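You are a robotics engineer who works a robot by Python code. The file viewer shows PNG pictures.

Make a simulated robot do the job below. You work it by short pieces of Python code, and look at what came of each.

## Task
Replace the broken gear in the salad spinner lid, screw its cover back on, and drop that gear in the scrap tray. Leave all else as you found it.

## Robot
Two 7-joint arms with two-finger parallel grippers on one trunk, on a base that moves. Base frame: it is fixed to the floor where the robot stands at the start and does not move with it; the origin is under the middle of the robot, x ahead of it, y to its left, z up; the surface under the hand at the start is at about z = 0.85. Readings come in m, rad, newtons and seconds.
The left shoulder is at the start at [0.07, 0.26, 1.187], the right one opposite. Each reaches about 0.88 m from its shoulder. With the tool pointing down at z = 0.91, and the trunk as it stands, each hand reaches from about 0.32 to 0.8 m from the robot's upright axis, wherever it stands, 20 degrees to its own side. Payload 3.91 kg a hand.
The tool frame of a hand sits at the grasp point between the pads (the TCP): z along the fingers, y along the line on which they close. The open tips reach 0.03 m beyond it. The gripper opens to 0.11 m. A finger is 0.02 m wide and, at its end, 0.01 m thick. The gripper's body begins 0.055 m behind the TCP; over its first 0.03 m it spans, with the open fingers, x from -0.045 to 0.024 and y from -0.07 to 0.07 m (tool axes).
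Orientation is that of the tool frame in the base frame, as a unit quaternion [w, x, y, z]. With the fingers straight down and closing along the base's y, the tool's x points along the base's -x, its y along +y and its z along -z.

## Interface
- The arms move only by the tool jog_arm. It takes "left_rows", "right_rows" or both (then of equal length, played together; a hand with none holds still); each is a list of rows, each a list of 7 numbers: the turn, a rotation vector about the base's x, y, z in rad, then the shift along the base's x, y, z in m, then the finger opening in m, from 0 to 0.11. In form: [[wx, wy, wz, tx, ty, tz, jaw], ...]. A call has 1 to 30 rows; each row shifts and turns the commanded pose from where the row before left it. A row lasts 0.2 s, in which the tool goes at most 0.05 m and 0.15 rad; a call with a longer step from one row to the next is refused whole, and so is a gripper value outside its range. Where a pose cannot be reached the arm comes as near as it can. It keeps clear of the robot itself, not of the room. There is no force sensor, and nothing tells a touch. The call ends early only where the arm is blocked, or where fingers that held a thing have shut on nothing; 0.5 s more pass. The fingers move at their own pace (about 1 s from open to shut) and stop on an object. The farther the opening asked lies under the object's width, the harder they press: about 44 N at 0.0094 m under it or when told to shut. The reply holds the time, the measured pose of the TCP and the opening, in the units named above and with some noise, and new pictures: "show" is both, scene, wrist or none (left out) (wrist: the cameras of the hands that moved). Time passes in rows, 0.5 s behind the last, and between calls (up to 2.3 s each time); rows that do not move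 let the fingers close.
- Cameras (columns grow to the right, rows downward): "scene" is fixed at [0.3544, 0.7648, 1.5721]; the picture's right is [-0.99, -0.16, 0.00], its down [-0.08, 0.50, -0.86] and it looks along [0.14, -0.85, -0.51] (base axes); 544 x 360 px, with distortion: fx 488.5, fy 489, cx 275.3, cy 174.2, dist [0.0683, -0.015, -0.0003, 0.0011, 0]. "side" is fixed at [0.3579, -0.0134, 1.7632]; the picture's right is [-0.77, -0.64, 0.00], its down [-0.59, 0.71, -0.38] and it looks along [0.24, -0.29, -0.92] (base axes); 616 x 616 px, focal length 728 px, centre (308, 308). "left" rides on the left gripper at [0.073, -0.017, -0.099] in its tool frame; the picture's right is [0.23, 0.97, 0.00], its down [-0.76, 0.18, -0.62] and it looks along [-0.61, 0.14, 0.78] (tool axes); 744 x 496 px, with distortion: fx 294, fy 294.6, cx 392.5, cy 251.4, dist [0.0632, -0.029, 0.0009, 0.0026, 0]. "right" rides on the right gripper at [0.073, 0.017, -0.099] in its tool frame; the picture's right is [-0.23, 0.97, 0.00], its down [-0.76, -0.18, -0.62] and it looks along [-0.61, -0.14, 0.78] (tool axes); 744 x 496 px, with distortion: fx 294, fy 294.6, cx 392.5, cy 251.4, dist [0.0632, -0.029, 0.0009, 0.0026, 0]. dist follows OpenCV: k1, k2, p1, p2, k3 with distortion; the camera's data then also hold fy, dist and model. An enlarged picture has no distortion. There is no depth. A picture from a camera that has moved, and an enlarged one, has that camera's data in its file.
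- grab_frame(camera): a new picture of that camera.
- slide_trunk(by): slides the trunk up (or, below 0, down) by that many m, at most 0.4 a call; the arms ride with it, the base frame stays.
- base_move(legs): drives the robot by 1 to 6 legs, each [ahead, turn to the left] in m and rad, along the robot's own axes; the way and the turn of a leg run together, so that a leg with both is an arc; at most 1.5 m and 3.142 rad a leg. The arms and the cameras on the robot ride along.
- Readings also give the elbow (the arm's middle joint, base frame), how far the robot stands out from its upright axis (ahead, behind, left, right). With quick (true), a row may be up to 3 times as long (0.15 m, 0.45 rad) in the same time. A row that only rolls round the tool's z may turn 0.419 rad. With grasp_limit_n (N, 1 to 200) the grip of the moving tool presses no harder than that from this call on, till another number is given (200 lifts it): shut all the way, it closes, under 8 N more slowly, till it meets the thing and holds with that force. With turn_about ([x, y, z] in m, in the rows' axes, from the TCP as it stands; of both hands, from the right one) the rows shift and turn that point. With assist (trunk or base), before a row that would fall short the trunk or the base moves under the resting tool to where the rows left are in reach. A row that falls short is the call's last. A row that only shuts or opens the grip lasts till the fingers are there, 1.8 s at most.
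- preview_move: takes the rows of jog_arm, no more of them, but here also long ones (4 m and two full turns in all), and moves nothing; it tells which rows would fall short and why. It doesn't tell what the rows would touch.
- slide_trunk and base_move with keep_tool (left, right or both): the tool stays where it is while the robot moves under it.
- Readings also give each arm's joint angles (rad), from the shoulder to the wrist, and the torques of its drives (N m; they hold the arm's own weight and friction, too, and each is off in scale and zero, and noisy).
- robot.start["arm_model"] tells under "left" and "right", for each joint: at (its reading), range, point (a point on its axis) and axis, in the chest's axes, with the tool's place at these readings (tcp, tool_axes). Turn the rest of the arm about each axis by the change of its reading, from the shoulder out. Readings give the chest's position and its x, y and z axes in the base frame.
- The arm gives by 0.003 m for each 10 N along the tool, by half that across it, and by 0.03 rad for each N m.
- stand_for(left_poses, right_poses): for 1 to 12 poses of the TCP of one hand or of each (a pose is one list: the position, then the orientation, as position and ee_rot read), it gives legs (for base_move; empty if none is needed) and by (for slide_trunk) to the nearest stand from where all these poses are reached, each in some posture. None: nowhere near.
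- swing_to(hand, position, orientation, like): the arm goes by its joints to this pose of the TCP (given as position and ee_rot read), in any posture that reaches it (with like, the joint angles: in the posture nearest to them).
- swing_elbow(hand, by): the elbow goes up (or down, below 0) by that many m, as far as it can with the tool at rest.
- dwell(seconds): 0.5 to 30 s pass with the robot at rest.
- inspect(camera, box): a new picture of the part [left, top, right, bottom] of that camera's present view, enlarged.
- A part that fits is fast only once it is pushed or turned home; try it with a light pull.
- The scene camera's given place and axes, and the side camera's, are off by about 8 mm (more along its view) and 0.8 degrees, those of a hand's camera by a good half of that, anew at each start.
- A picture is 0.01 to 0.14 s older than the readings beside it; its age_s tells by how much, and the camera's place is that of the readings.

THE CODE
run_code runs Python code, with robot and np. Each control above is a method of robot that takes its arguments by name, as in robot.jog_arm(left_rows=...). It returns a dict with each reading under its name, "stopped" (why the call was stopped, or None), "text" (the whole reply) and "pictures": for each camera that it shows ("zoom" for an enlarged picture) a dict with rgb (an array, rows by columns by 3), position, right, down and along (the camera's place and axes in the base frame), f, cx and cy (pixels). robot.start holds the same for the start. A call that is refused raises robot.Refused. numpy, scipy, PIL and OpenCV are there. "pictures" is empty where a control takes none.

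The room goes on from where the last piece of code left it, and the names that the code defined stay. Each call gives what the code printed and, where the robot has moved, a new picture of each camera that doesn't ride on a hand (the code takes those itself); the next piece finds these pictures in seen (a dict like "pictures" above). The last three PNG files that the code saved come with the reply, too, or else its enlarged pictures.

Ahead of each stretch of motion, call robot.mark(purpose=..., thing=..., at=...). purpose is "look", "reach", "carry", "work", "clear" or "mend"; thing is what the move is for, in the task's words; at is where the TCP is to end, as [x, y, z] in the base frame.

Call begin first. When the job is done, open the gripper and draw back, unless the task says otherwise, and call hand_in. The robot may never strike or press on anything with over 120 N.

Request:
begin()

```text
The code runs in /workdir/runs/start0.
time: 0.0
left_position: [0.4483, 0.0917, 1.1189]
left_ee_rot: [0.0, 0.0, 1.0, 0.0]
left_finger_gap: 0.11
left_joint angles: [2.288, 0.241, -1.885, 1.936, -1.19, 0.602, -3.011]
left_joint torques: [11.99, -1.26, 6.46, -2.41, -0.04, 0.13, -0.15]
left_elbow: [0.3581, 0.3227, 1.4278]
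right_position: [0.4707, -0.3049, 1.0109]
right_ee_rot: [0.001, 0.0, 1.0, 0.001]
right_finger_gap: 0.1101
right_joint angles: [1.974, 0.778, -1.841, 2.039, -1.459, 0.262, 2.806]
right_joint torques: [16.74, -3.23, 5.16, -4.11, -0.18, -0.03, -0.16]
right_elbow: [0.3414, -0.5074, 1.2909]
trunk travel left (down, up): [-0.697, 0.243]
robot x, y, heading: [-0.0013, 0.0007, 0.001]
stands out: [0.519, 0.284, 0.388, 0.578]
chest position: [0.0013, 0.0, 1.1872]
chest axes: [[1.0, 0.0, -0.0002], [0.0, 1.0, 0.0001], [0.0002, -0.0001, 1.0]]
at 0 s; pictures: scene, side
```

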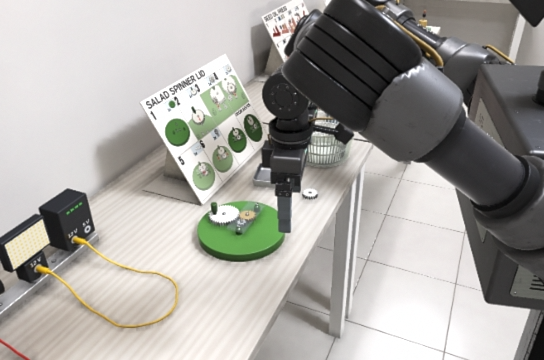

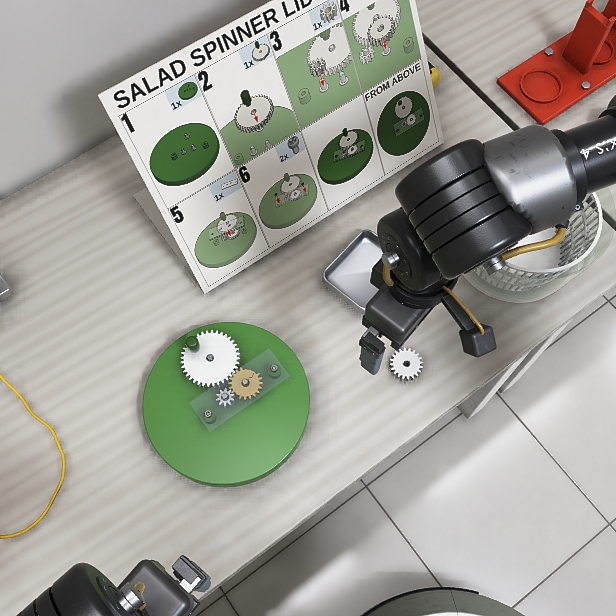

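```python
from PIL import Image
print(robot.start.keys())
print(robot.start['text'])
print(robot.start['arm_model'])
r=robot.inspect(camera='side',box=[160,310,310,460])
r=robot.inspect(camera='side',box=[90,0,450,300])
r=robot.inspect(camera='scene',box=[190,180,300,270])
```

```text
dict_keys(['stopped', 'text', 'time', 'left_position', 'left_ee_rot', 'left_finger_gap', 'left_joint angles', 'left_joint torques', 'left_elbow', 'right_position', 'right_ee_rot', 'right_finger_gap', 'right_joint angles', 'right_joint torques', 'right_elbow', 'trunk travel left (down, up)', 'robot x, y, heading', 'stands out', 'chest position', 'chest axes', 'pictures', 'arm_model'])
time: 0.0
left_position: [0.4483, 0.0917, 1.1189]
left_ee_rot: [0.0, 0.0, 1.0, 0.0]
left_finger_gap: 0.11
left_joint angles: [2.288, 0.241, -1.885, 1.936, -1.19, 0.602, -3.011]
left_joint torques: [11.99, -1.26, 6.46, -2.41, -0.04, 0.13, -0.15]
left_elbow: [0.3581, 0.3227, 1.4278]
right_position: [0.4707, -0.3049, 1.0109]
right_ee_rot: [0.001, 0.0, 1.0, 0.001]
right_finger_gap: 0.1101
right_joint angles: [1.974, 0.778, -1.841, 2.039, -1.459, 0.262, 2.806]
right_joint torques: [16.74, -3.23, 5.16, -4.11, -0.18, -0.03, -0.16]
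right_elbow: [0.3414, -0.5074, 1.2909]
trunk travel left (down, up): [-0.697, 0.243]
robot x, y, heading: [-0.0013, 0.0007, 0.001]
stands out: [0.519, 0.284, 0.388, 0.578]
chest position: [0.0013, 0.0, 1.1872]
chest axes: [[1.0, 0.0, -0.0002], [0.0, 1.0, 0.0001], [0.0002, -0.0001, 1.0]]
{'left': {'at': [2.28725, 0.24051, -1.88461, 1.93609, -1.19031, 0.60144, -3.00999], 'range': [[-1.15192, 2.96706], [-0.40143, 2.56563], [-2.56563, 2.56563], [0.03491, 2.51327], [-1.46608, 1.46608], [-2.00713, 2.00713], [-3.00197, 3.00197]], 'point': [[0.0698, 0.1879, 0.0001], [0.0698, 0.2603, 0.0001], [0.1529, 0.2873, 0.0725], [0.3585, 0.3218, 0.2389], [0.4041, 0.0985, 0.1854], [0.4476, 0.0927, 0.1214], [0.4476, 0.0927, 0.0664]], 'axis': [[0.0, -1.0, 0.0001], [-0.6569, 0.0001, 0.754], [-0.7323, -0.2382, -0.638], [0.5694, 0.2997, -0.7655], [-0.8174, 0.1075, -0.5659], [0.1305, 0.9915, -0.0001], [-0.0001, 0.0001, 1.0]], 'slides': [False, False, False, False, False, False, False], 'tcp': [0.4476, 0.0927, -0.0686], 'tool_axes': [[-1.0, -0.0009, -0.0001], [-0.0009, 1.0, -0.0001], [0.0001, -0.0001, -1.0]]}, 'right': {'at': [1.97449, 0.77877, -1.84062, 2.03802, -1.45997, 0.26215, 2.80631], 'range': [[-1.15192, 2.96706], [-0.40143, 2.56563], [-2.56563, 2.56563], [0.03491, 2.51327], [-1.46608, 1.46608], [-2.00713, 2.00713], [-3.00197, 3.00197]], 'point': [[0.0698, -0.1877, 0.0001], [0.0698, -0.26, 0.0001], [0.1441, -0.3397, 0.0319], [0.34, -0.5045, 0.1066], [0.4506, -0.2988, 0.0898], [0.4695, -0.3055, 0.0149], [0.4695, -0.3055, -0.0401]], 'axis': [[0.0, -1.0, 0.0001], [0.393, -0.0001, -0.9196], [0.6545, -0.7024, 0.2798], [-0.2066, 0.1898, 0.9598], [0.912, -0.318, 0.2592], [0.3294, 0.9442, -0.0005], [-0.0001, -0.0005, -1.0]], 'slides': [False, False, False, False, False, False, False], 'tcp': [0.4695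, -0.3056, -0.1751], 'tool_axes': [[-1.0, 0.0005, 0.0001], [0.0005, 1.0, -0.0005], [-0.0001, -0.0005, -1.0]]}}
at 0 s; pictures: 002_zoom.png, 003_zoom.png, 004_zoom.png
```

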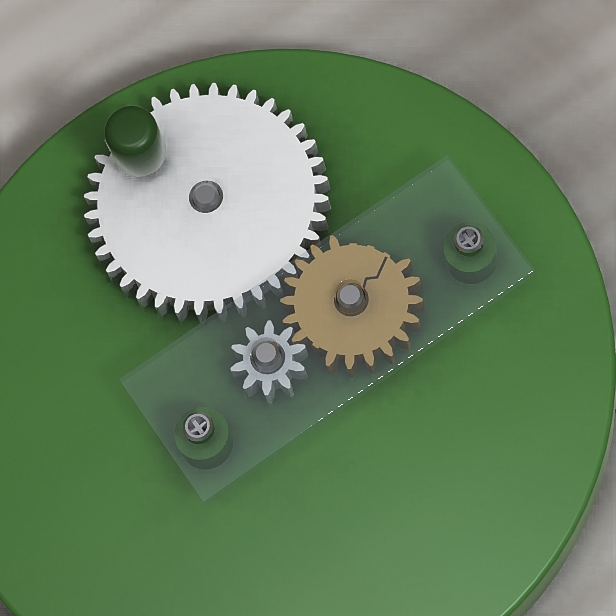

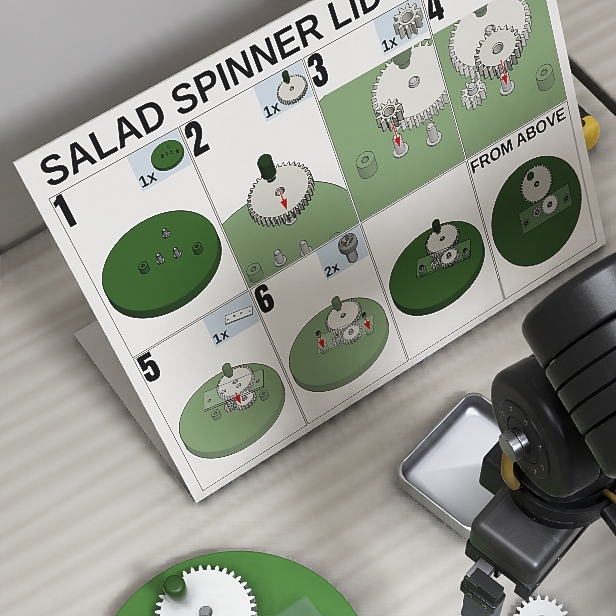

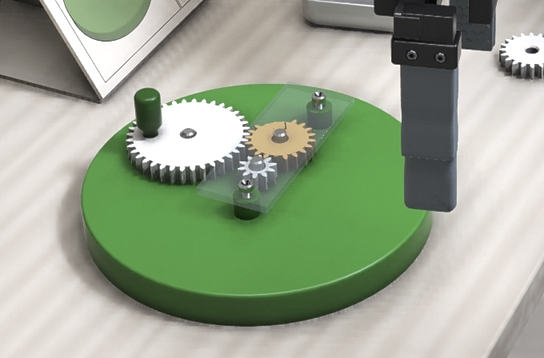

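```python
def save(p,name,scale=1):
    im=Image.fromarray(p['rgb'])
    if scale!=1: im=im.resize((int(im.width*scale),int(im.height*scale)),Image.LANCZOS)
    im.save(name)
L=robot.grab_frame(camera='left'); R=robot.grab_frame(camera='right')
print(L['pictures'].keys(), {k:v for k,v in L['pictures']['left'].items() if k!='rgb'})
save(L['pictures']['left'],'l.png',1.5); save(R['pictures']['right'],'r.png',1.5)
S=robot.grab_frame(camera='scene'); save(S['pictures']['scene'],'s.png',2.2)
```

```text
dict_keys(['left']) {'position': array([0.3749, 0.0748, 1.2164]), 'right': array([-2.275e-01,  9.737e-01,  1.000e-04]), 'down': array([0.7612, 0.1779, 0.6238]), 'along': array([ 0.6073,  0.142 , -0.7817]), 'f': 294.0, 'cx': 392.5, 'cy': 251.4, 'fy': 294.6, 'dist': array([ 0.0632, -0.029 ,  0.0009,  0.0026,  0.    ]), 'model': 'radial', 'age_s': 0.041}
at 0 s; pictures: l.png, r.png, s.png
```

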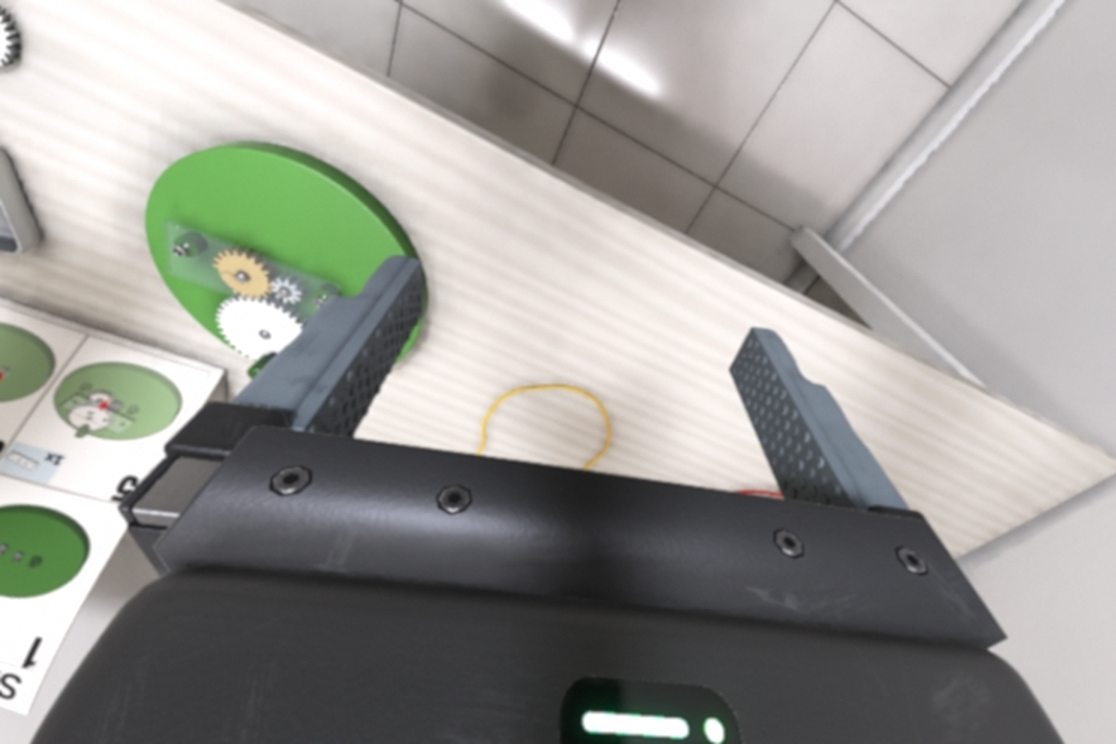

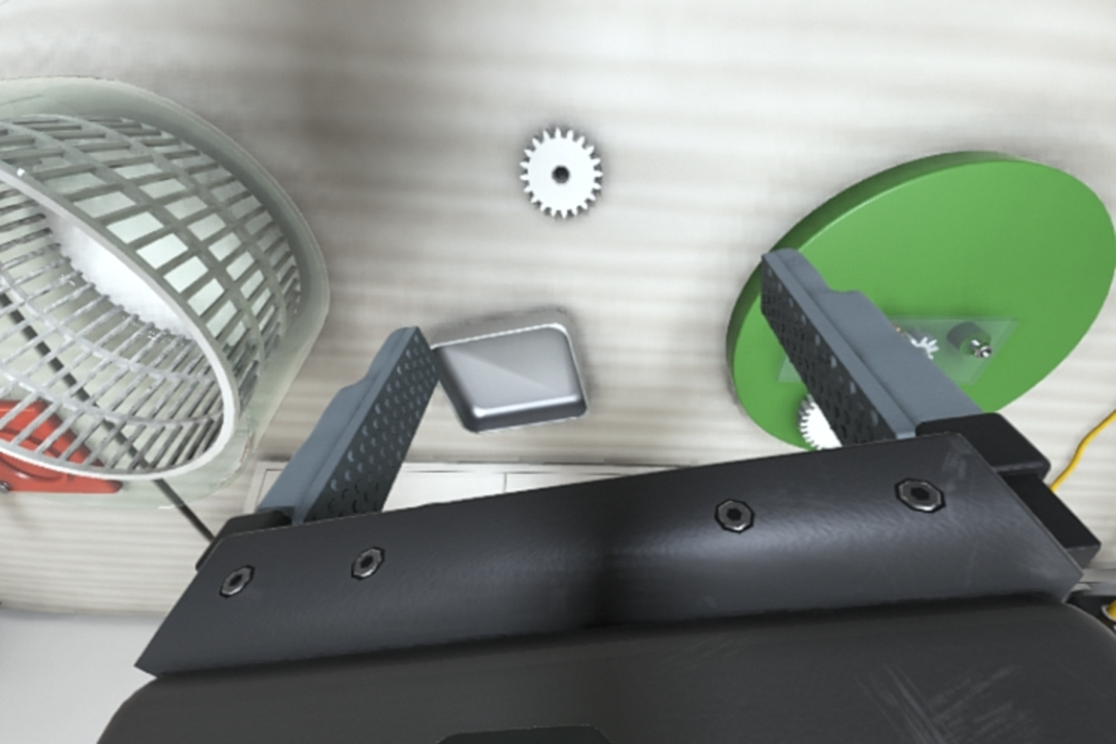

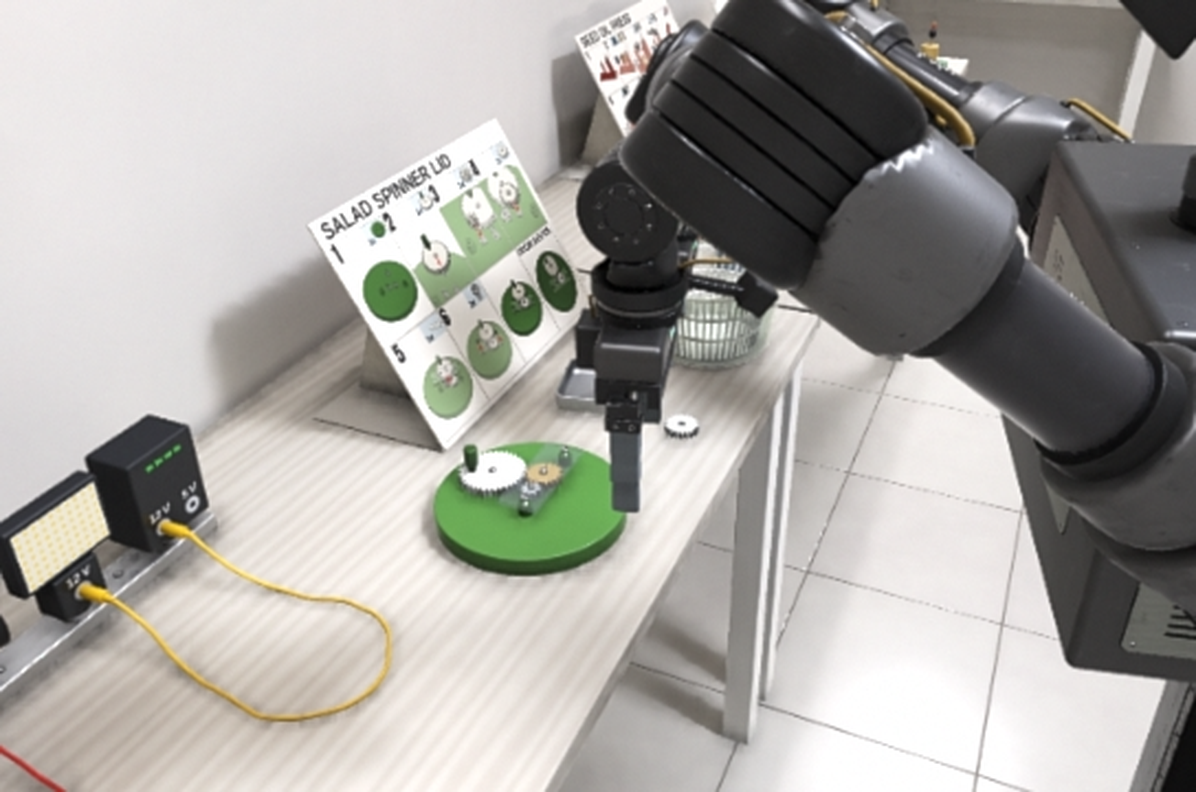

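```python
r=robot.inspect(camera='scene',box=[225,195,275,235]); save(r['pictures']['zoom'],'a.png',2)
print({k:v for k,v in r['pictures']['zoom'].items() if k!='rgb'}, r['pictures']['zoom']['rgb'].shape)
r=robot.inspect(camera='side',box=[230,120,350,240]); save(r['pictures']['zoom'],'b.png',1.6)
r=robot.inspect(camera='side',box=[320,0,480,160]); save(r['pictures']['zoom'],'c.png',1.6)
```

```text
{'position': array([0.3544, 0.7648, 1.5721]), 'right': array([-0.9869, -0.1613,  0.    ]), 'down': array([-0.082 ,  0.5019, -0.861 ]), 'along': array([ 0.1389, -0.8498, -0.5085]), 'f': 4391.0, 'cx': 499.3, 'cy': -187.1, 'age_s': 0.094} (358, 544, 3)
at 0 s; pictures: a.png, b.png, c.png
```

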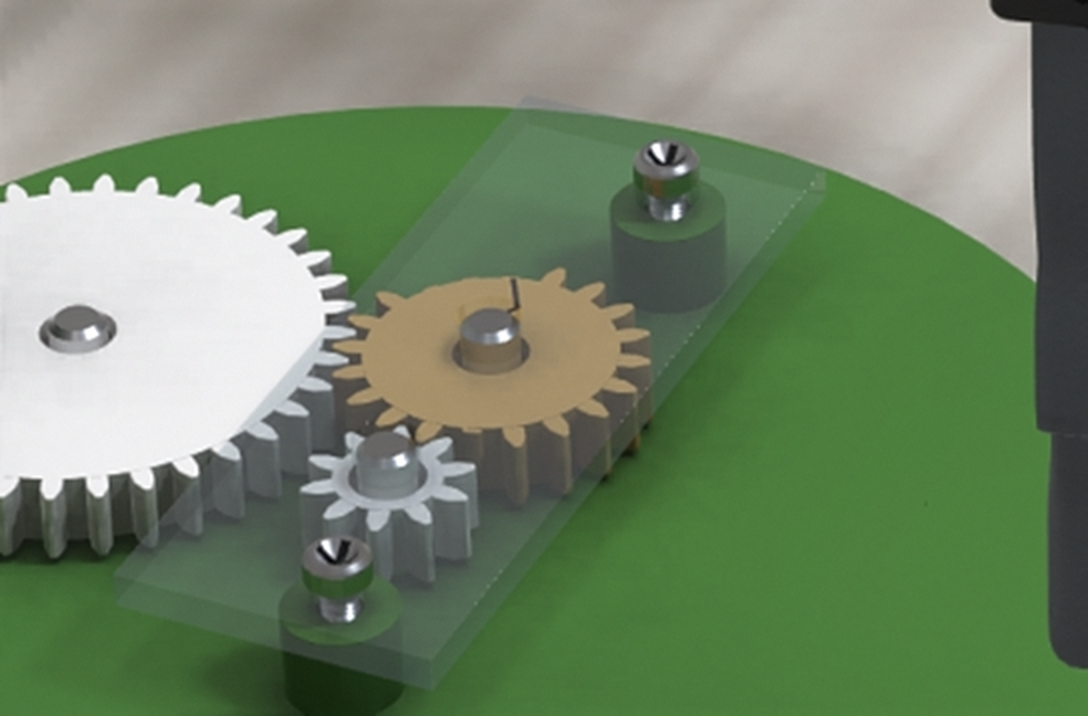

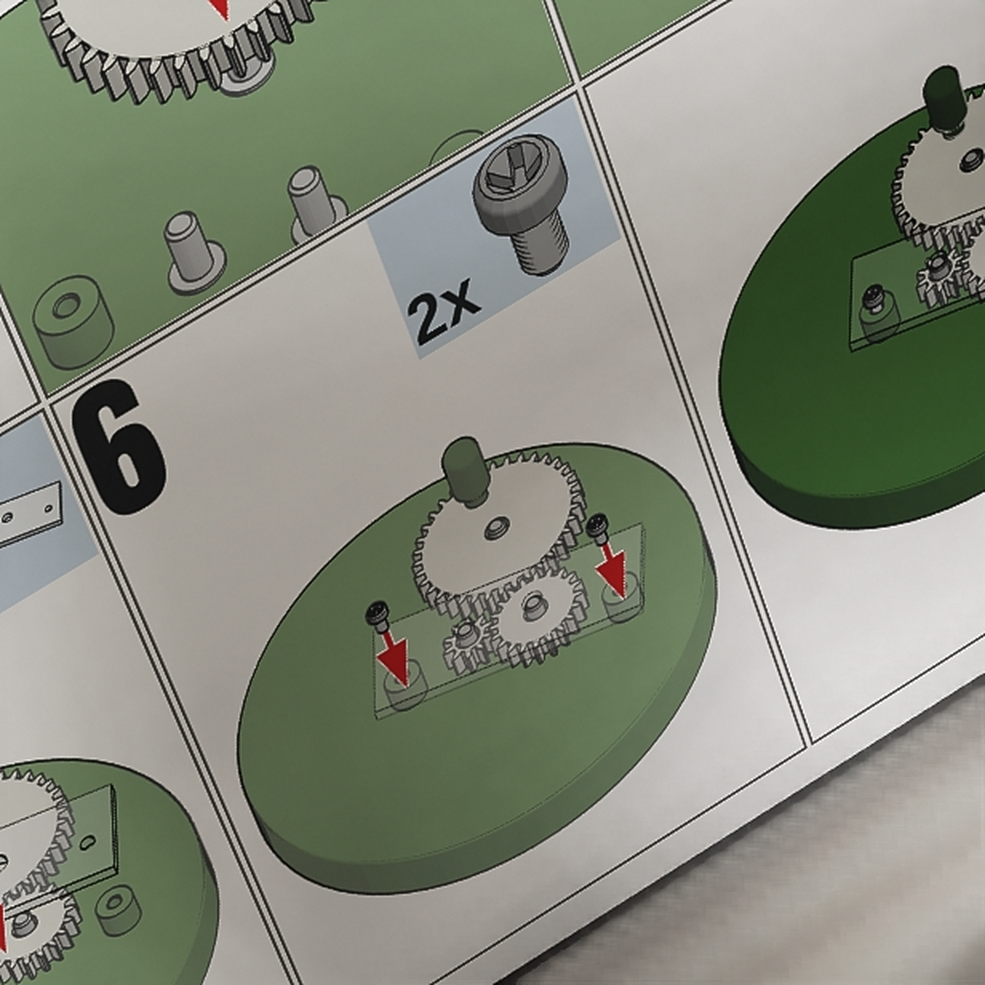

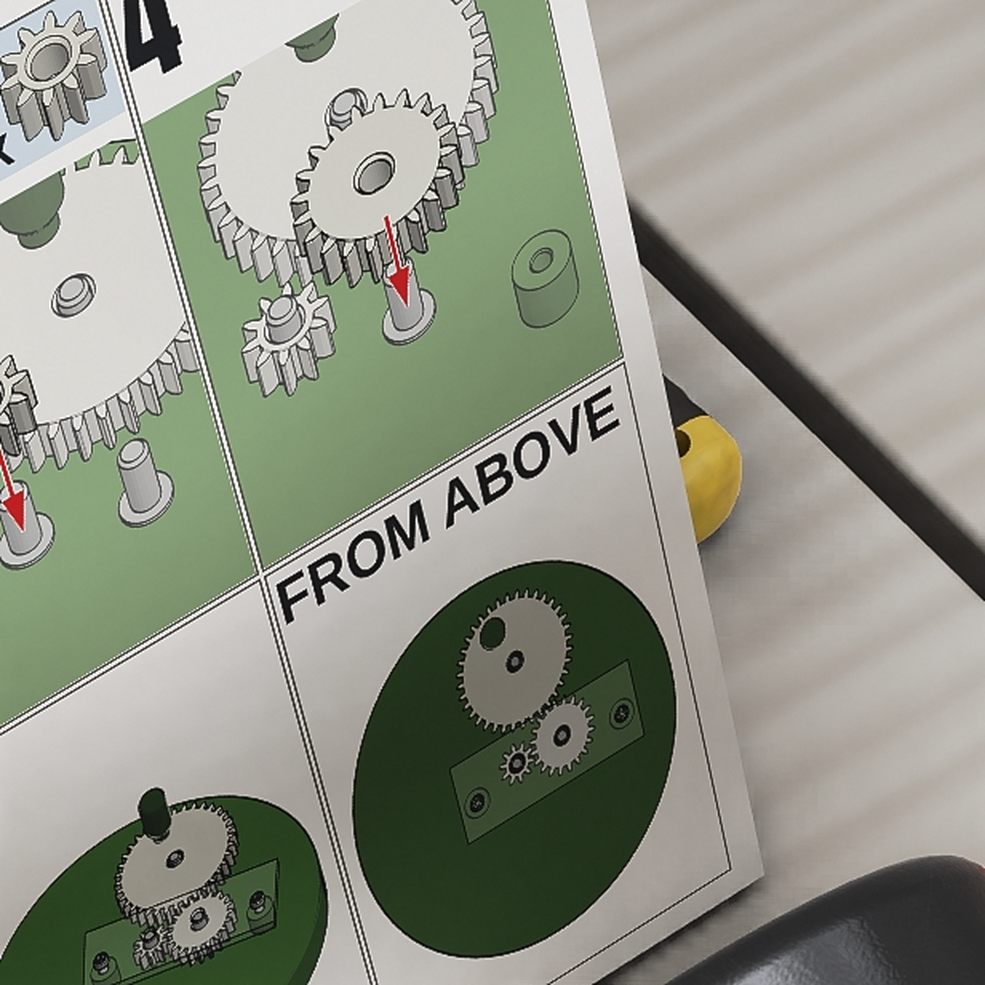

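```python
r=robot.inspect(camera='scene',box=[380,0,470,60]); save(r['pictures']['zoom'],'a.png',2)
r=robot.inspect(camera='scene',box=[240,0,390,100]); save(r['pictures']['zoom'],'b.png',2)
r=robot.inspect(camera='side',box=[400,0,616,216]); save(r['pictures']['zoom'],'c.png',1.6)
```

```text
at 0 s; pictures: a.png, b.png, c.png
```

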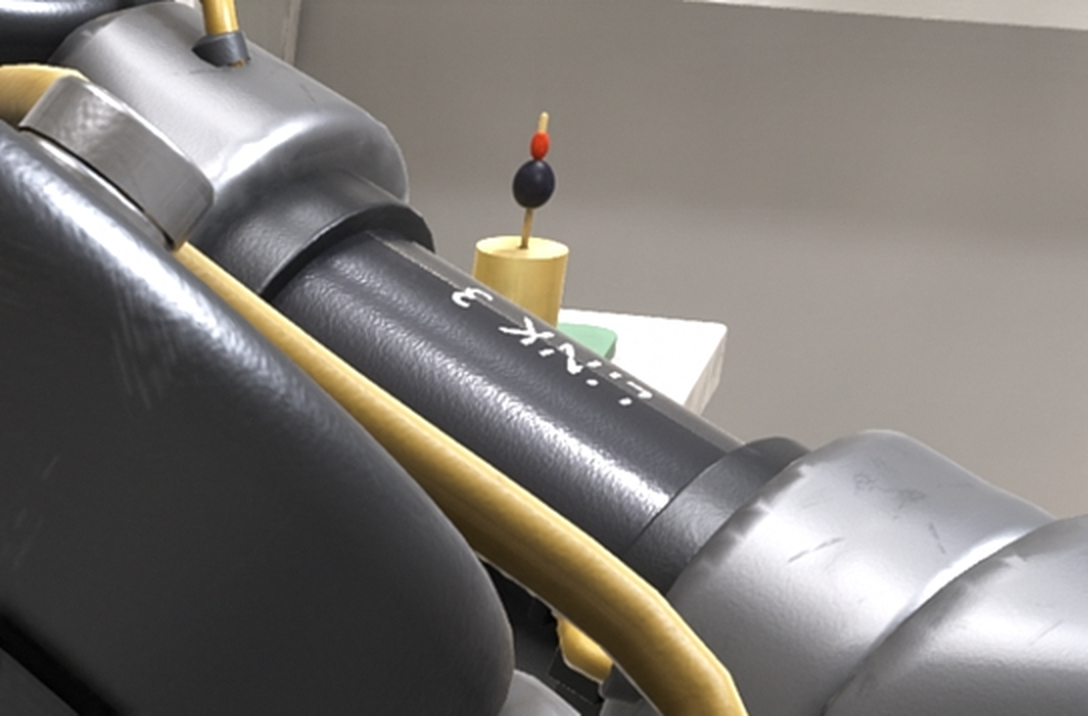

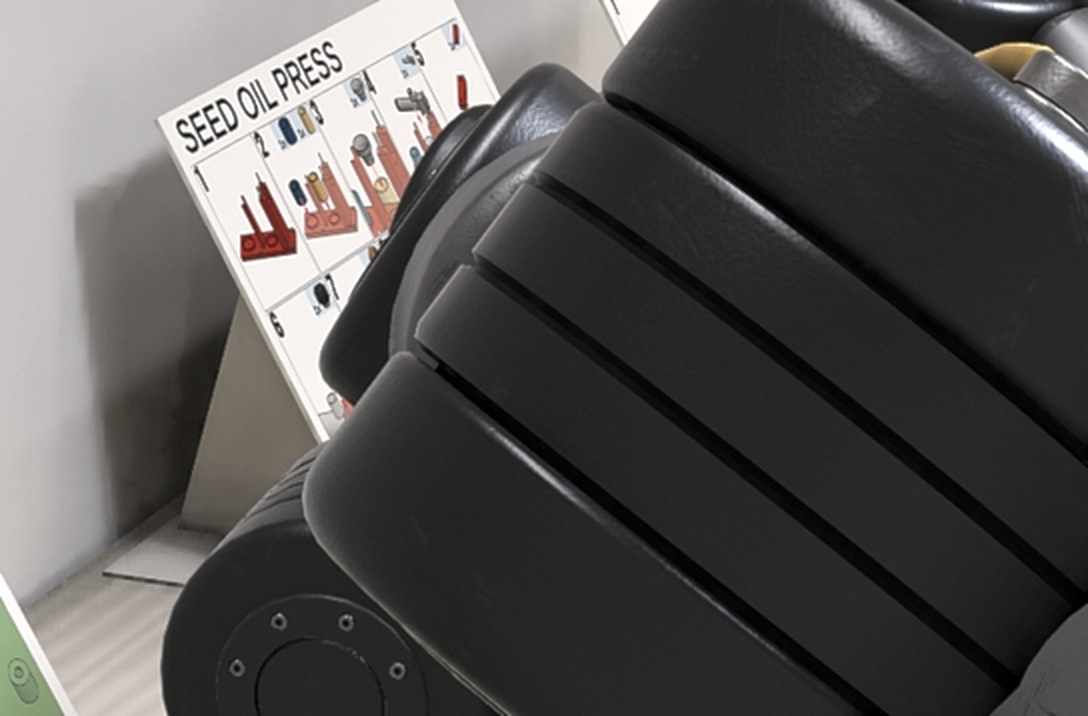

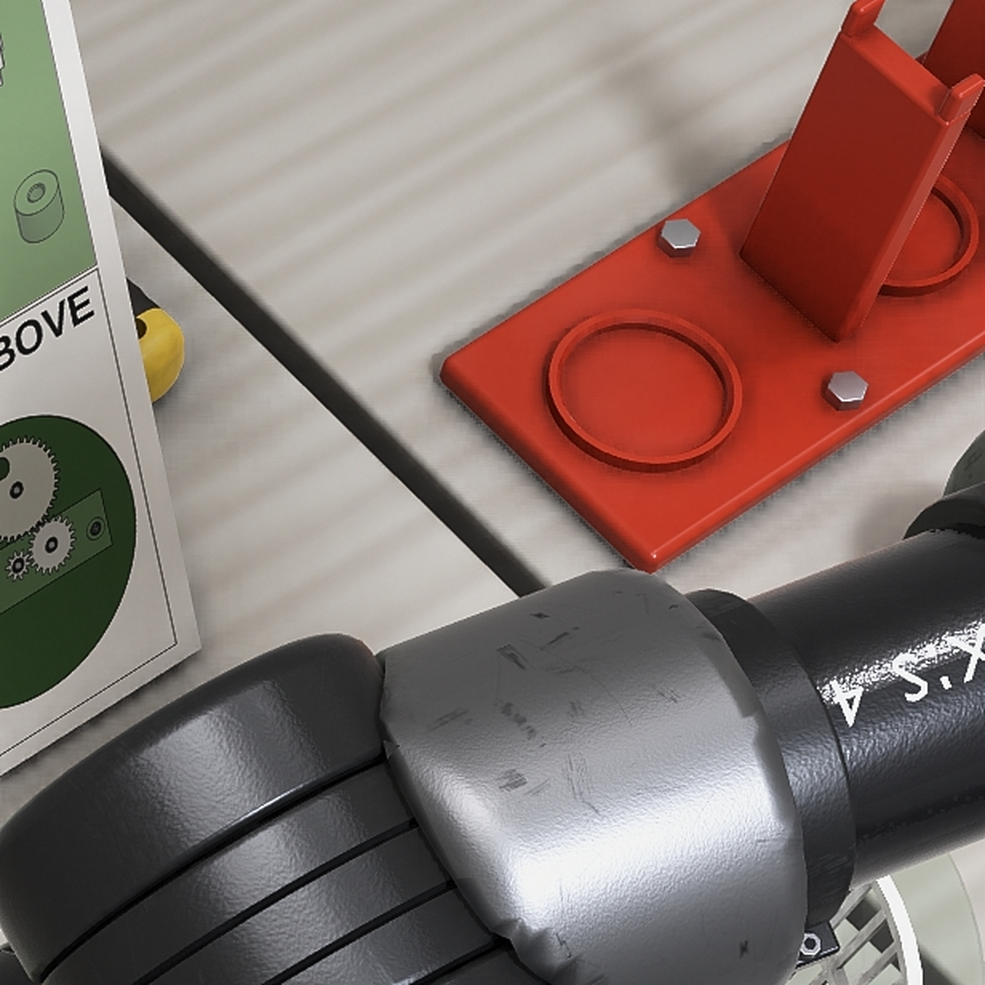

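```python
import cv2
from scipy.spatial.transform import Rotation as Rot
np.set_printoptions(precision=4,suppress=True,linewidth=150)
def Kof(p):
    return np.array([[p['f'],0,p['cx']],[0,p.get('fy',p['f']),p['cy']],[0,0,1.]])
def ray(p,uv):
    K=Kof(p); d=p.get('dist')
    if d is not None:
        n=cv2.undistortPointsIter(np.array([[uv]],float),K,np.array(d,float),None,None,(cv2.TERM_CRITERIA_COUNT|cv2.TERM_CRITERIA_EPS,50,1e-9))[0,0]
    else: n=np.array([(uv[0]-K[0,2])/K[0,0],(uv[1]-K[1,2])/K[1,1]])
    v=n[0]*np.array(p['right'])+n[1]*np.array(p['down'])+np.array(p['along'])
    return np.array(p['position'],float),v/np.linalg.norm(v)
def onz(p,uv,z):
    o,v=ray(p,uv); return o+v*(z-o[2])/v[2]
def proj(p,X):
    X=np.atleast_2d(np.array(X,float))-np.array(p['position'])
    C=np.stack([X@np.array(p['right']),X@np.array(p['down']),X@np.array(p['along'])],1)
    d=p.get('dist'); d=np.zeros(5) if d is None else np.array(d,float)
    uv=cv2.projectPoints(C,np.zeros(3),np.zeros(3),Kof(p),d)[0][:,0]
    return uv if len(uv)>1 else uv[0]
def tri(obs):
    A=np.zeros((3,3));b=np.zeros(3);rs=[]
    for p,uv in obs:
        o,v=ray(p,uv);M=np.eye(3)-np.outer(v,v);A+=M;b+=M@o;rs.append((o,M))
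    X=np.linalg.solve(A,b)
    return X,[round(float(np.linalg.norm(M@(X-o))),4) for o,M in rs]
def zoom(cam,box):
    return robot.inspect(camera=cam,box=[int(round(b)) for b in box])['pictures']['zoom']
side0=robot.start['pictures']['side']; scene0=robot.start['pictures']['scene']
L0=L['pictures']['left'];R0=R['pictures']['right']
print('spare',tri([(side0,(406,363)),(scene0,(681/2.2,424/2.2)),(R0,(561/1.5,174/1.5))]))
print('screwL',tri([(side0,(208.5,414)),(scene0,(238.5,226)),(R0,(982/1.5,349/1.5)),(L0,(322/1.5,299/1.5))]))
print('screwR',tri([(side0,(274,368)),(scene0,(256.5,204.5)),(L0,(181/1.5,249/1.5))]))
print('axle',tri([(side0,(245.4,382)),(scene0,(247,213)),(L0,(241/1.5,277/1.5))]))
for n,uv,z in [('yellow',(434,77),.867),('board bl',(207,292),.85),('board br',(444,142),.85),('tray',(360,270),.86),('bowl',(530,240),.87),('lid',(226,403),.87),('edge',(300,528),.85),('edge',(500,375),.85),('gap',(516,128),.85),('gap',(440,60),.85)]:
    print(n,onz(side0,uv,z))
print('board tl',tri([(side0,(98,93)),(scene0,(307/2.2,225/2.2))]))
save(zoom('right',[0,150,372,420]),'a.png',1.5)
save(zoom('scene',[150,60,330,200]),'b.png',2)
```

```text
spare (array([ 0.4443, -0.3153,  0.8792]), [0.0003, 0.0046, 0.0046])
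screwL (array([ 0.5883, -0.103 ,  0.9009]), [0.0009, 0.0091, 0.0053, 0.0115])
screwR (array([ 0.5631, -0.1905,  0.9075]), [0.0064, 0.0071, 0.0116])
axle (array([ 0.5783, -0.1547,  0.9064]), [0.0067, 0.0063, 0.0109])
yellow [ 0.686  -0.7162  0.867 ]
board bl [ 0.7184 -0.234   0.85  ]
board br [ 0.6099 -0.6405  0.85  ]
tray [ 0.5746 -0.3892  0.86  ]
bowl [ 0.419  -0.5702  0.87  ]
lid [ 0.5888 -0.1316  0.87  ]
edge [ 0.4216 -0.0756  0.85  ]
edge [ 0.3424 -0.3898  0.85  ]
gap [ 0.5405 -0.7302  0.85  ]
gap [ 0.7044 -0.7628  0.85  ]
board tl (array([ 0.8544, -0.2656,  1.1253]), [0.0037, 0.0037])
at 0 s; pictures: a.png, b.png
```

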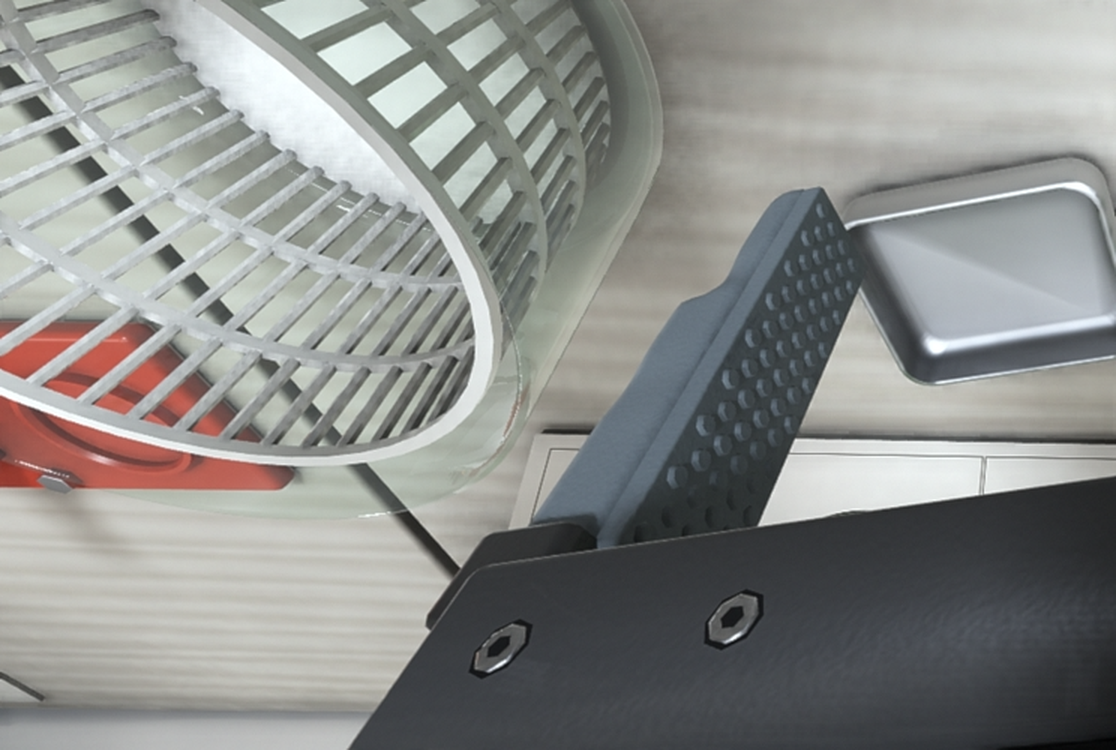

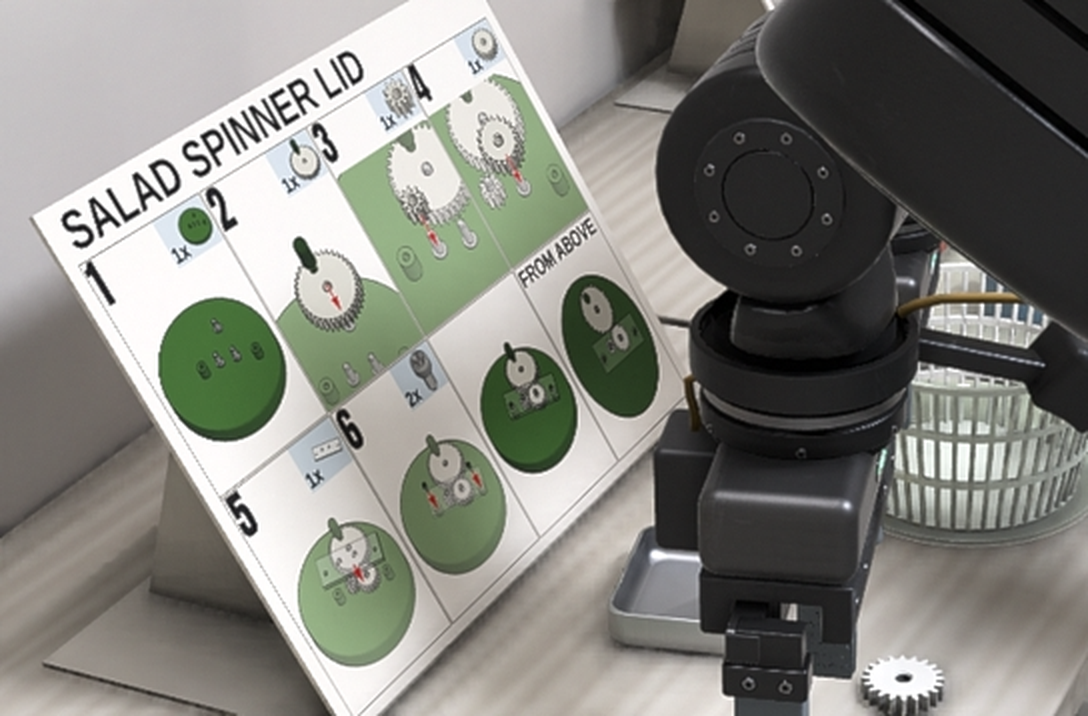

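```python
rs=[robot.grab_frame(camera='right') for i in range(6)]
print(rs[0].keys()); print(rs[0]['text'])
for r in rs: print(r['pictures']['right']['position'],r['pictures']['right']['along'],r['pictures']['right']['right'])
zRa=zoom('right',[200,200,324,300]); zRb=zoom('right',[490,150,614,250]); zRs=zoom('right',[312,74,436,157])
print(zRa['rgb'].shape,zRa['f'])
save(zRa,'a.png',1.5);save(zRb,'b.png',1.5);save(zRs,'c.png',1.5)
```

```text
dict_keys(['stopped', 'text', 'taken', 'pictures'])
taken
[ 0.3957 -0.2896  1.1107] [ 0.6064 -0.1417 -0.7825] [0.2278 0.9737 0.0001]
[ 0.3957 -0.2896  1.1107] [ 0.6064 -0.1417 -0.7825] [0.2278 0.9737 0.0001]
[ 0.3957 -0.2896  1.1107] [ 0.6064 -0.1417 -0.7825] [0.2278 0.9737 0.0001]
[ 0.3957 -0.2896  1.1107] [ 0.6064 -0.1417 -0.7825] [0.2278 0.9737 0.0001]
[ 0.3957 -0.2896  1.1107] [ 0.6064 -0.1417 -0.7825] [0.2278 0.9737 0.0001]
[ 0.3957 -0.2896  1.1107] [ 0.6064 -0.1417 -0.7825] [0.2278 0.9737 0.0001]
(500, 744, 3) 1478.7
at 0 s; pictures: a.png, b.png, c.png
```

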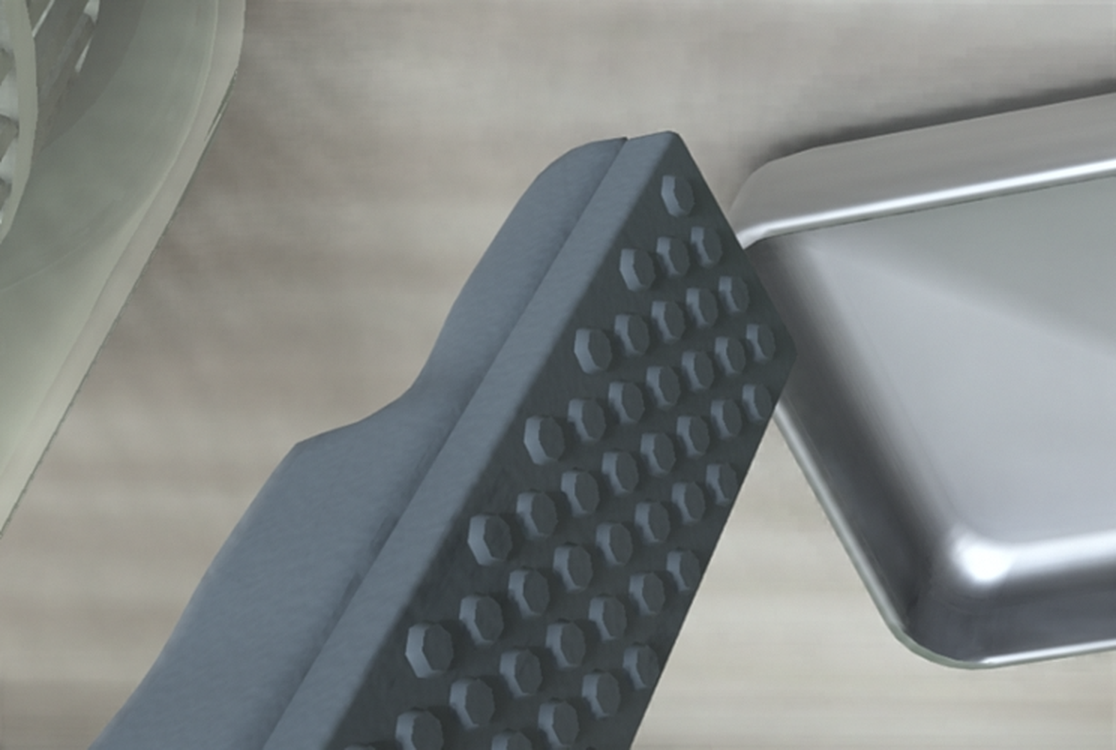

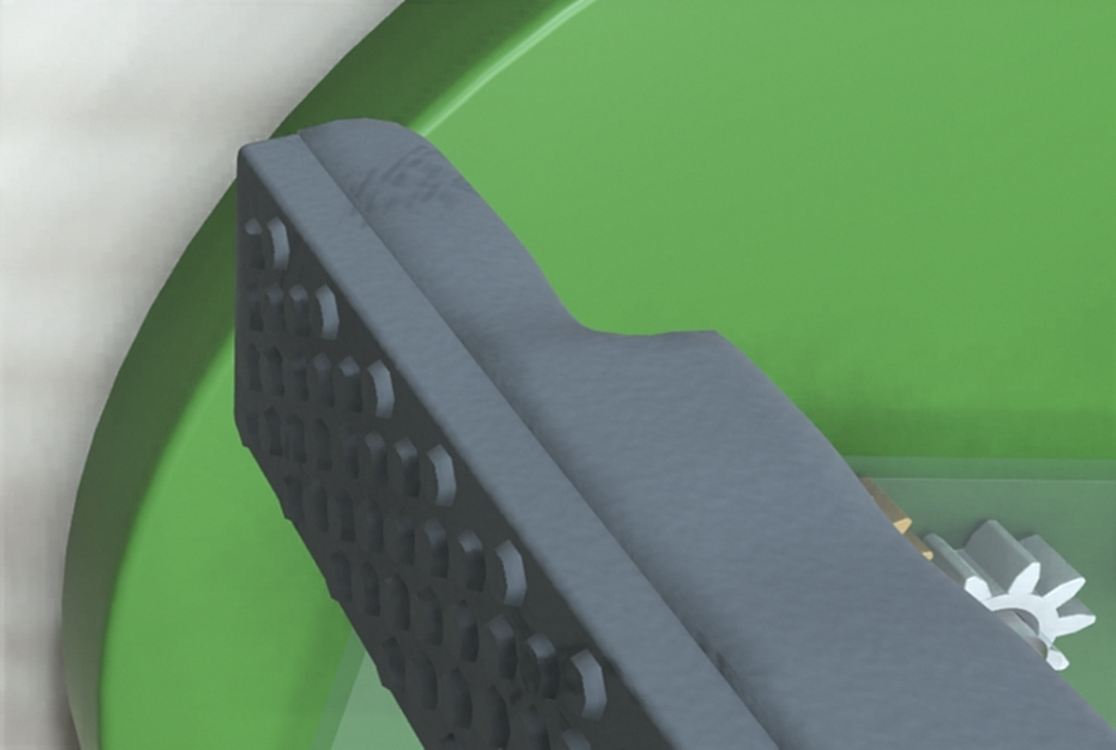

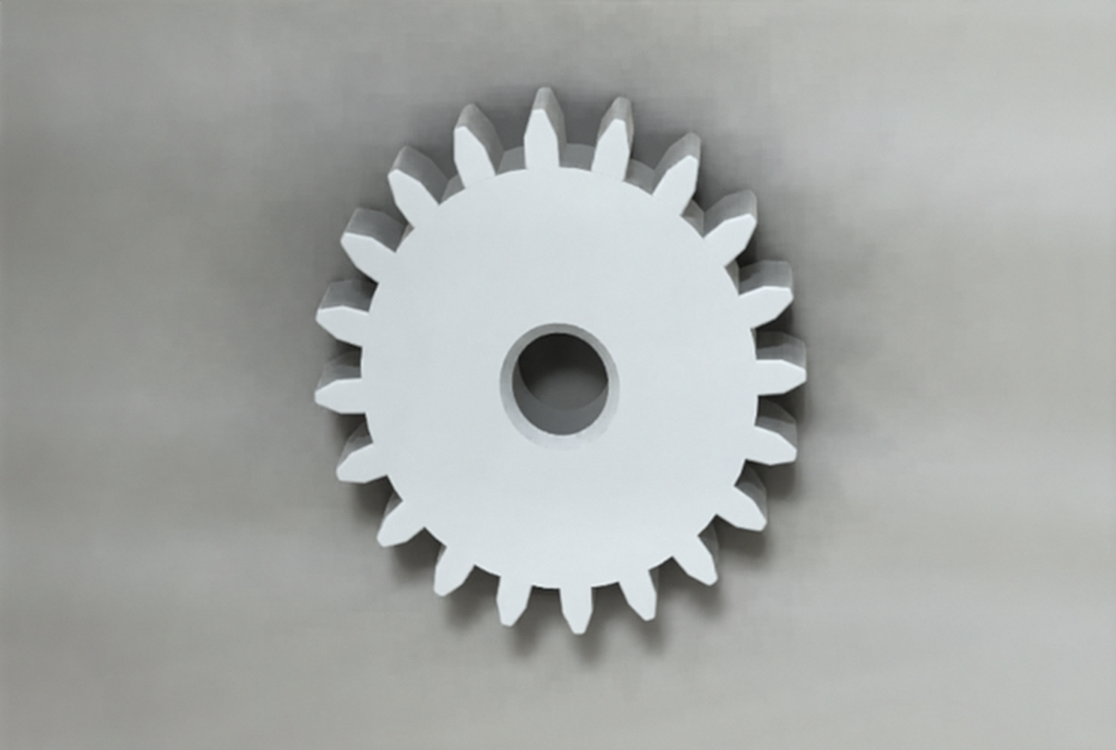

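```python
from scipy.optimize import least_squares
AM=robot.start['arm_model']
def fk(h,q,full=False):
    m=AM[h];T=np.eye(4);pts=[]
    for i in range(7):
        a=np.array(m['axis'][i]);a=a/np.linalg.norm(a);p=np.array(m['point'][i])
        pts.append(T[:3,:3]@p+T[:3,3])
        Rm=Rot.from_rotvec(a*(q[i]-m['at'][i])).as_matrix();M=np.eye(4);M[:3,:3]=Rm;M[:3,3]=p-Rm@p;T=T@M
    P=T[:3,:3]@np.array(m['tcp'])+T[:3,3];Rr=T[:3,:3]@np.array(m['tool_axes']).T
    return (P,Rr,pts) if full else (P,Rr)
R_DOWN=np.diag([-1.,1,-1])
def Ryaw(a): return Rot.from_rotvec([0,0,a]).as_matrix()@R_DOWN
def mount(h):
    s=1 if h=='right' else -1
    az=np.arctan2(.2276,.9737)*s; el=np.arctan2(.6238,.7817)
    rad=np.array([np.cos(az),np.sin(az),0]); r=np.array([-np.sin(az),np.cos(az),0])
    al=-rad*np.sin(el)+np.array([0,0,np.cos(el)]); d=np.cross(al,r)
    return 0.075*rad+np.array([0,0,-0.099]),np.stack([r,d,al],1)
def camR(p):
    M=np.stack([p['right'],p['down'],p['along']],1);U,_,Vt=np.linalg.svd(M);return U@Vt
def toolpose(h,p):
    t,Rm=mount(h);Rt=camR(p)@Rm.T;return np.array(p['position'])-Rt@t,Rt
print(toolpose('right',R0),toolpose('left',L0))
def intool(h,p,c):
    t,Rm=mount(h);Rc=Rot.from_rotvec(c[3:6]).as_matrix()@Rm
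    q=dict(p);q.update(position=t+c[:3],right=Rc[:,0],down=Rc[:,1],along=Rc[:,2]);return q
for z,s in((zRa,-1),(zRb,1)):
    print(proj(intool('right',z,np.zeros(6)),[[.01,s*.055,.03],[-.01,s*.055,.03],[.01,s*.055,0]])*1.5)
pr=robot.preview_move(right_rows=[[0,0,0,0.095,0.115,-0.02,0.03],[0,0,0,0,0,-0.055,0.03],[0,0,2.8,0,0,0,0.03],[0,0,2.7,0,0,0,0.03]])
print(pr['text'],pr.keys())
for ch in (1.187,1.27,1.35):
  for tgt in ([.563,-.19,.935],[.588,-.1,.935],[.445,-.315,.89]):
    out=[]
    for q2 in (0.3,0.6,0.9,1.2):
        def f(q):
            P,Rr=fk('right',q);return np.r_[P+[0,0,ch]-tgt,.2*Rot.from_matrix(Rr@R_DOWN.T).as_rotvec(),.05*(q[1]-q2)]
        s=least_squares(f,AM['right']['at']);print(ch,tgt,s.x.round(2),round(s.cost,6),(fk('right',s.x,True)[2][3]+[0,0,ch]).round(2))
```

```text
(array([ 0.4686, -0.3066,  1.0116]), array([[-1.    ,  0.0002, -0.0013],
       [ 0.0002,  1.    ,  0.0004],
       [ 0.0013,  0.0004, -1.    ]])) (array([0.4479, 0.0919, 1.1174]), array([[-1.    ,  0.    , -0.0001],
       [ 0.    ,  1.    ,  0.0001],
       [ 0.0001,  0.0001, -1.    ]]))
[[700.7878  93.8614]
 [825.6842 324.9045]
 [546.3431 369.132 ]]
[[232.7589 103.6395]
 [231.1324 392.2809]
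 [415.5062 344.1154]]
every row is in reach dict_keys(['stopped', 'text', 'every row is in reach', 'pictures'])
1.187 [0.563, -0.19, 0.935] [ 1.97  0.3  -2.27  1.64 -0.97  0.34  2.88] 0.0 [ 0.42 -0.35  1.31]
1.187 [0.563, -0.19, 0.935] [ 1.62  0.42 -1.6   1.53 -1.55  0.04  2.68] 4.3e-05 [ 0.43 -0.39  1.2 ]
1.187 [0.563, -0.19, 0.935] [ 1.62  0.43 -1.6   1.55 -1.54  0.04  2.69] 0.000285 [ 0.43 -0.39  1.2 ]
1.187 [0.563, -0.19, 0.935] [ 1.62  0.45 -1.6   1.57 -1.53  0.04  2.69] 0.000742 [ 0.42 -0.4   1.2 ]
1.187 [0.588, -0.1, 0.935] [ 1.63  0.17 -1.63  1.26 -1.54  0.07  2.67] 2.4e-05 [ 0.45 -0.29  1.21]
1.187 [0.588, -0.1, 0.935] [ 1.63  0.18 -1.62  1.29 -1.52  0.06  2.68] 0.000231 [ 0.45 -0.3   1.21]
1.187 [0.588, -0.1, 0.935] [ 1.63  0.2  -1.62  1.32 -1.51  0.06  2.69] 0.000649 [ 0.45 -0.3   1.21]
1.187 [0.588, -0.1, 0.935] [ 1.62  0.22 -1.62  1.34 -1.5   0.05  2.7 ] 0.001281 [ 0.45 -0.31  1.21]
1.187 [0.445, -0.315, 0.89] [ 2.2   0.3  -3.01  2.12 -0.28  0.08  2.95] 0.0 [ 0.38 -0.37  1.38]
1.187 [0.445, -0.315, 0.89] [ 2.09  0.6  -2.59  2.11 -0.77  0.04  2.88] 0.0 [ 0.36 -0.46  1.32]
1.187 [0.445, -0.315, 0.89] [ 1.5   0.85 -1.58  2.07 -1.54 -0.07  2.79] 3e-06 [ 0.34 -0.52  1.17]
1.187 [0.445, -0.315, 0.89] [ 1.5   0.87 -1.58  2.08 -1.52 -0.07  2.78] 0.000144 [ 0.34 -0.53  1.17]
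1.27 [0.563, -0.19, 0.935] [ 1.77  0.3  -2.24  1.56 -0.96  0.2   2.82] 0.0 [ 0.43 -0.35  1.32]
1.27 [0.563, -0.19, 0.935] [ 1.45  0.41 -1.59  1.45 -1.48 -0.11  2.61] 4.8e-05 [ 0.43 -0.38  1.22]
1.27 [0.563, -0.19, 0.935] [ 1.45  0.42 -1.59  1.47 -1.47 -0.11  2.62] 0.000298 [ 0.42 -0.39  1.22]
1.27 [0.563, -0.19, 0.935] [ 1.44  0.44 -1.59  1.49 -1.45 -0.11  2.62] 0.000762 [ 0.42 -0.39  1.22]
1.27 [0.588, -0.1, 0.935] [ 1.46  0.15 -1.61  1.18 -1.47 -0.08  2.59] 2.8e-05 [ 0.45 -0.29  1.23]
1.27 [0.588, -0.1, 0.935] [ 1.46  0.17 -1.61  1.21 -1.46 -0.09  2.6 ] 0.000243 [ 0.45 -0.29  1.23]
1.27 [0.588, -0.1, 0.935] [ 1.46  0.19 -1.6   1.24 -1.45 -0.09  2.61] 0.000669 [ 0.44 -0.3   1.23]
1.27 [0.588, -0.1, 0.935] [ 1.45  0.21 -1.6   1.26 -1.44 -0.1   2.62] 0.001308 [ 0.44 -0.31  1.23]
1.27 [0.445, -0.315, 0.89] [ 1.97  0.3  -3.    2.01 -0.25 -0.04  2.93] 0.0 [ 0.42 -0.37  1.38]
1.27 [0.445, -0.315, 0.89] [ 1.84  0.6  -2.54  2.   -0.73 -0.09  2.81] 0.0 [ 0.39 -0.46  1.33]
1.27 [0.445, -0.315, 0.89] [ 1.29  0.83 -1.57  1.94 -1.44 -0.25  2.66] 6e-06 [ 0.34 -0.52  1.19]
1.27 [0.445, -0.315, 0.89] [ 1.28  0.85 -1.57  1.95 -1.42 -0.26  2.65] 0.000163 [ 0.33 -0.52  1.19]
1.35 [0.563, -0.19, 0.935] [ 1.55  0.3  -2.14  1.4  -1.    0.07  2.7 ] 0.0 [ 0.44 -0.35  1.33]
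1.35 [0.563, -0.19, 0.935] [ 1.28  0.38 -1.57  1.31 -1.38 -0.23  2.48] 6.3e-05 [ 0.42 -0.37  1.25]
1.35 [0.563, -0.19, 0.935] [ 1.28  0.4  -1.57  1.34 -1.37 -0.23  2.48] 0.000334 [ 0.42 -0.38  1.25]
1.35 [0.563, -0.19, 0.935] [ 1.28  0.41 -1.57  1.36 -1.36 -0.23  2.49] 0.000819 [ 0.41 -0.38  1.25]
1.35 [0.588, -0.1, 0.935] [ 1.3   0.12 -1.58  1.02 -1.38 -0.2   2.45] 4.3e-05 [ 0.44 -0.28  1.25]
1.35 [0.588, -0.1, 0.935] [ 1.3   0.14 -1.58  1.06 -1.37 -0.21  2.46] 0.000281 [ 0.43 -0.28  1.25]
1.35 [0.588, -0.1, 0.935] [ 1.3   0.16 -1.58  1.09 -1.36 -0.22  2.47] 0.000729 [ 0.43 -0.29  1.25]
1.35 [0.588, -0.1, 0.935] [ 1.29  0.18 -1.57  1.12 -1.35 -0.22  2.48] 0.001387 [ 0.43 -0.3   1.25]
1.35 [0.445, -0.315, 0.89] [ 1.75  0.3  -2.96  1.85 -0.23 -0.1   2.9 ] 0.0 [ 0.43 -0.37  1.39]
1.35 [0.445, -0.315, 0.89] [ 1.6   0.6  -2.46  1.83 -0.71 -0.17  2.71] 0.0 [ 0.39 -0.46  1.34]
1.35 [0.445, -0.315, 0.89] [ 1.1   0.79 -1.56  1.77 -1.3  -0.38  2.49] 1.5e-05 [ 0.33 -0.51  1.22]
1.35 [0.445, -0.315, 0.89] [ 1.1   0.81 -1.56  1.78 -1.28 -0.38  2.48] 0.000201 [ 0.32 -0.51  1.22]
at 0 s; pictures: scene, side
```

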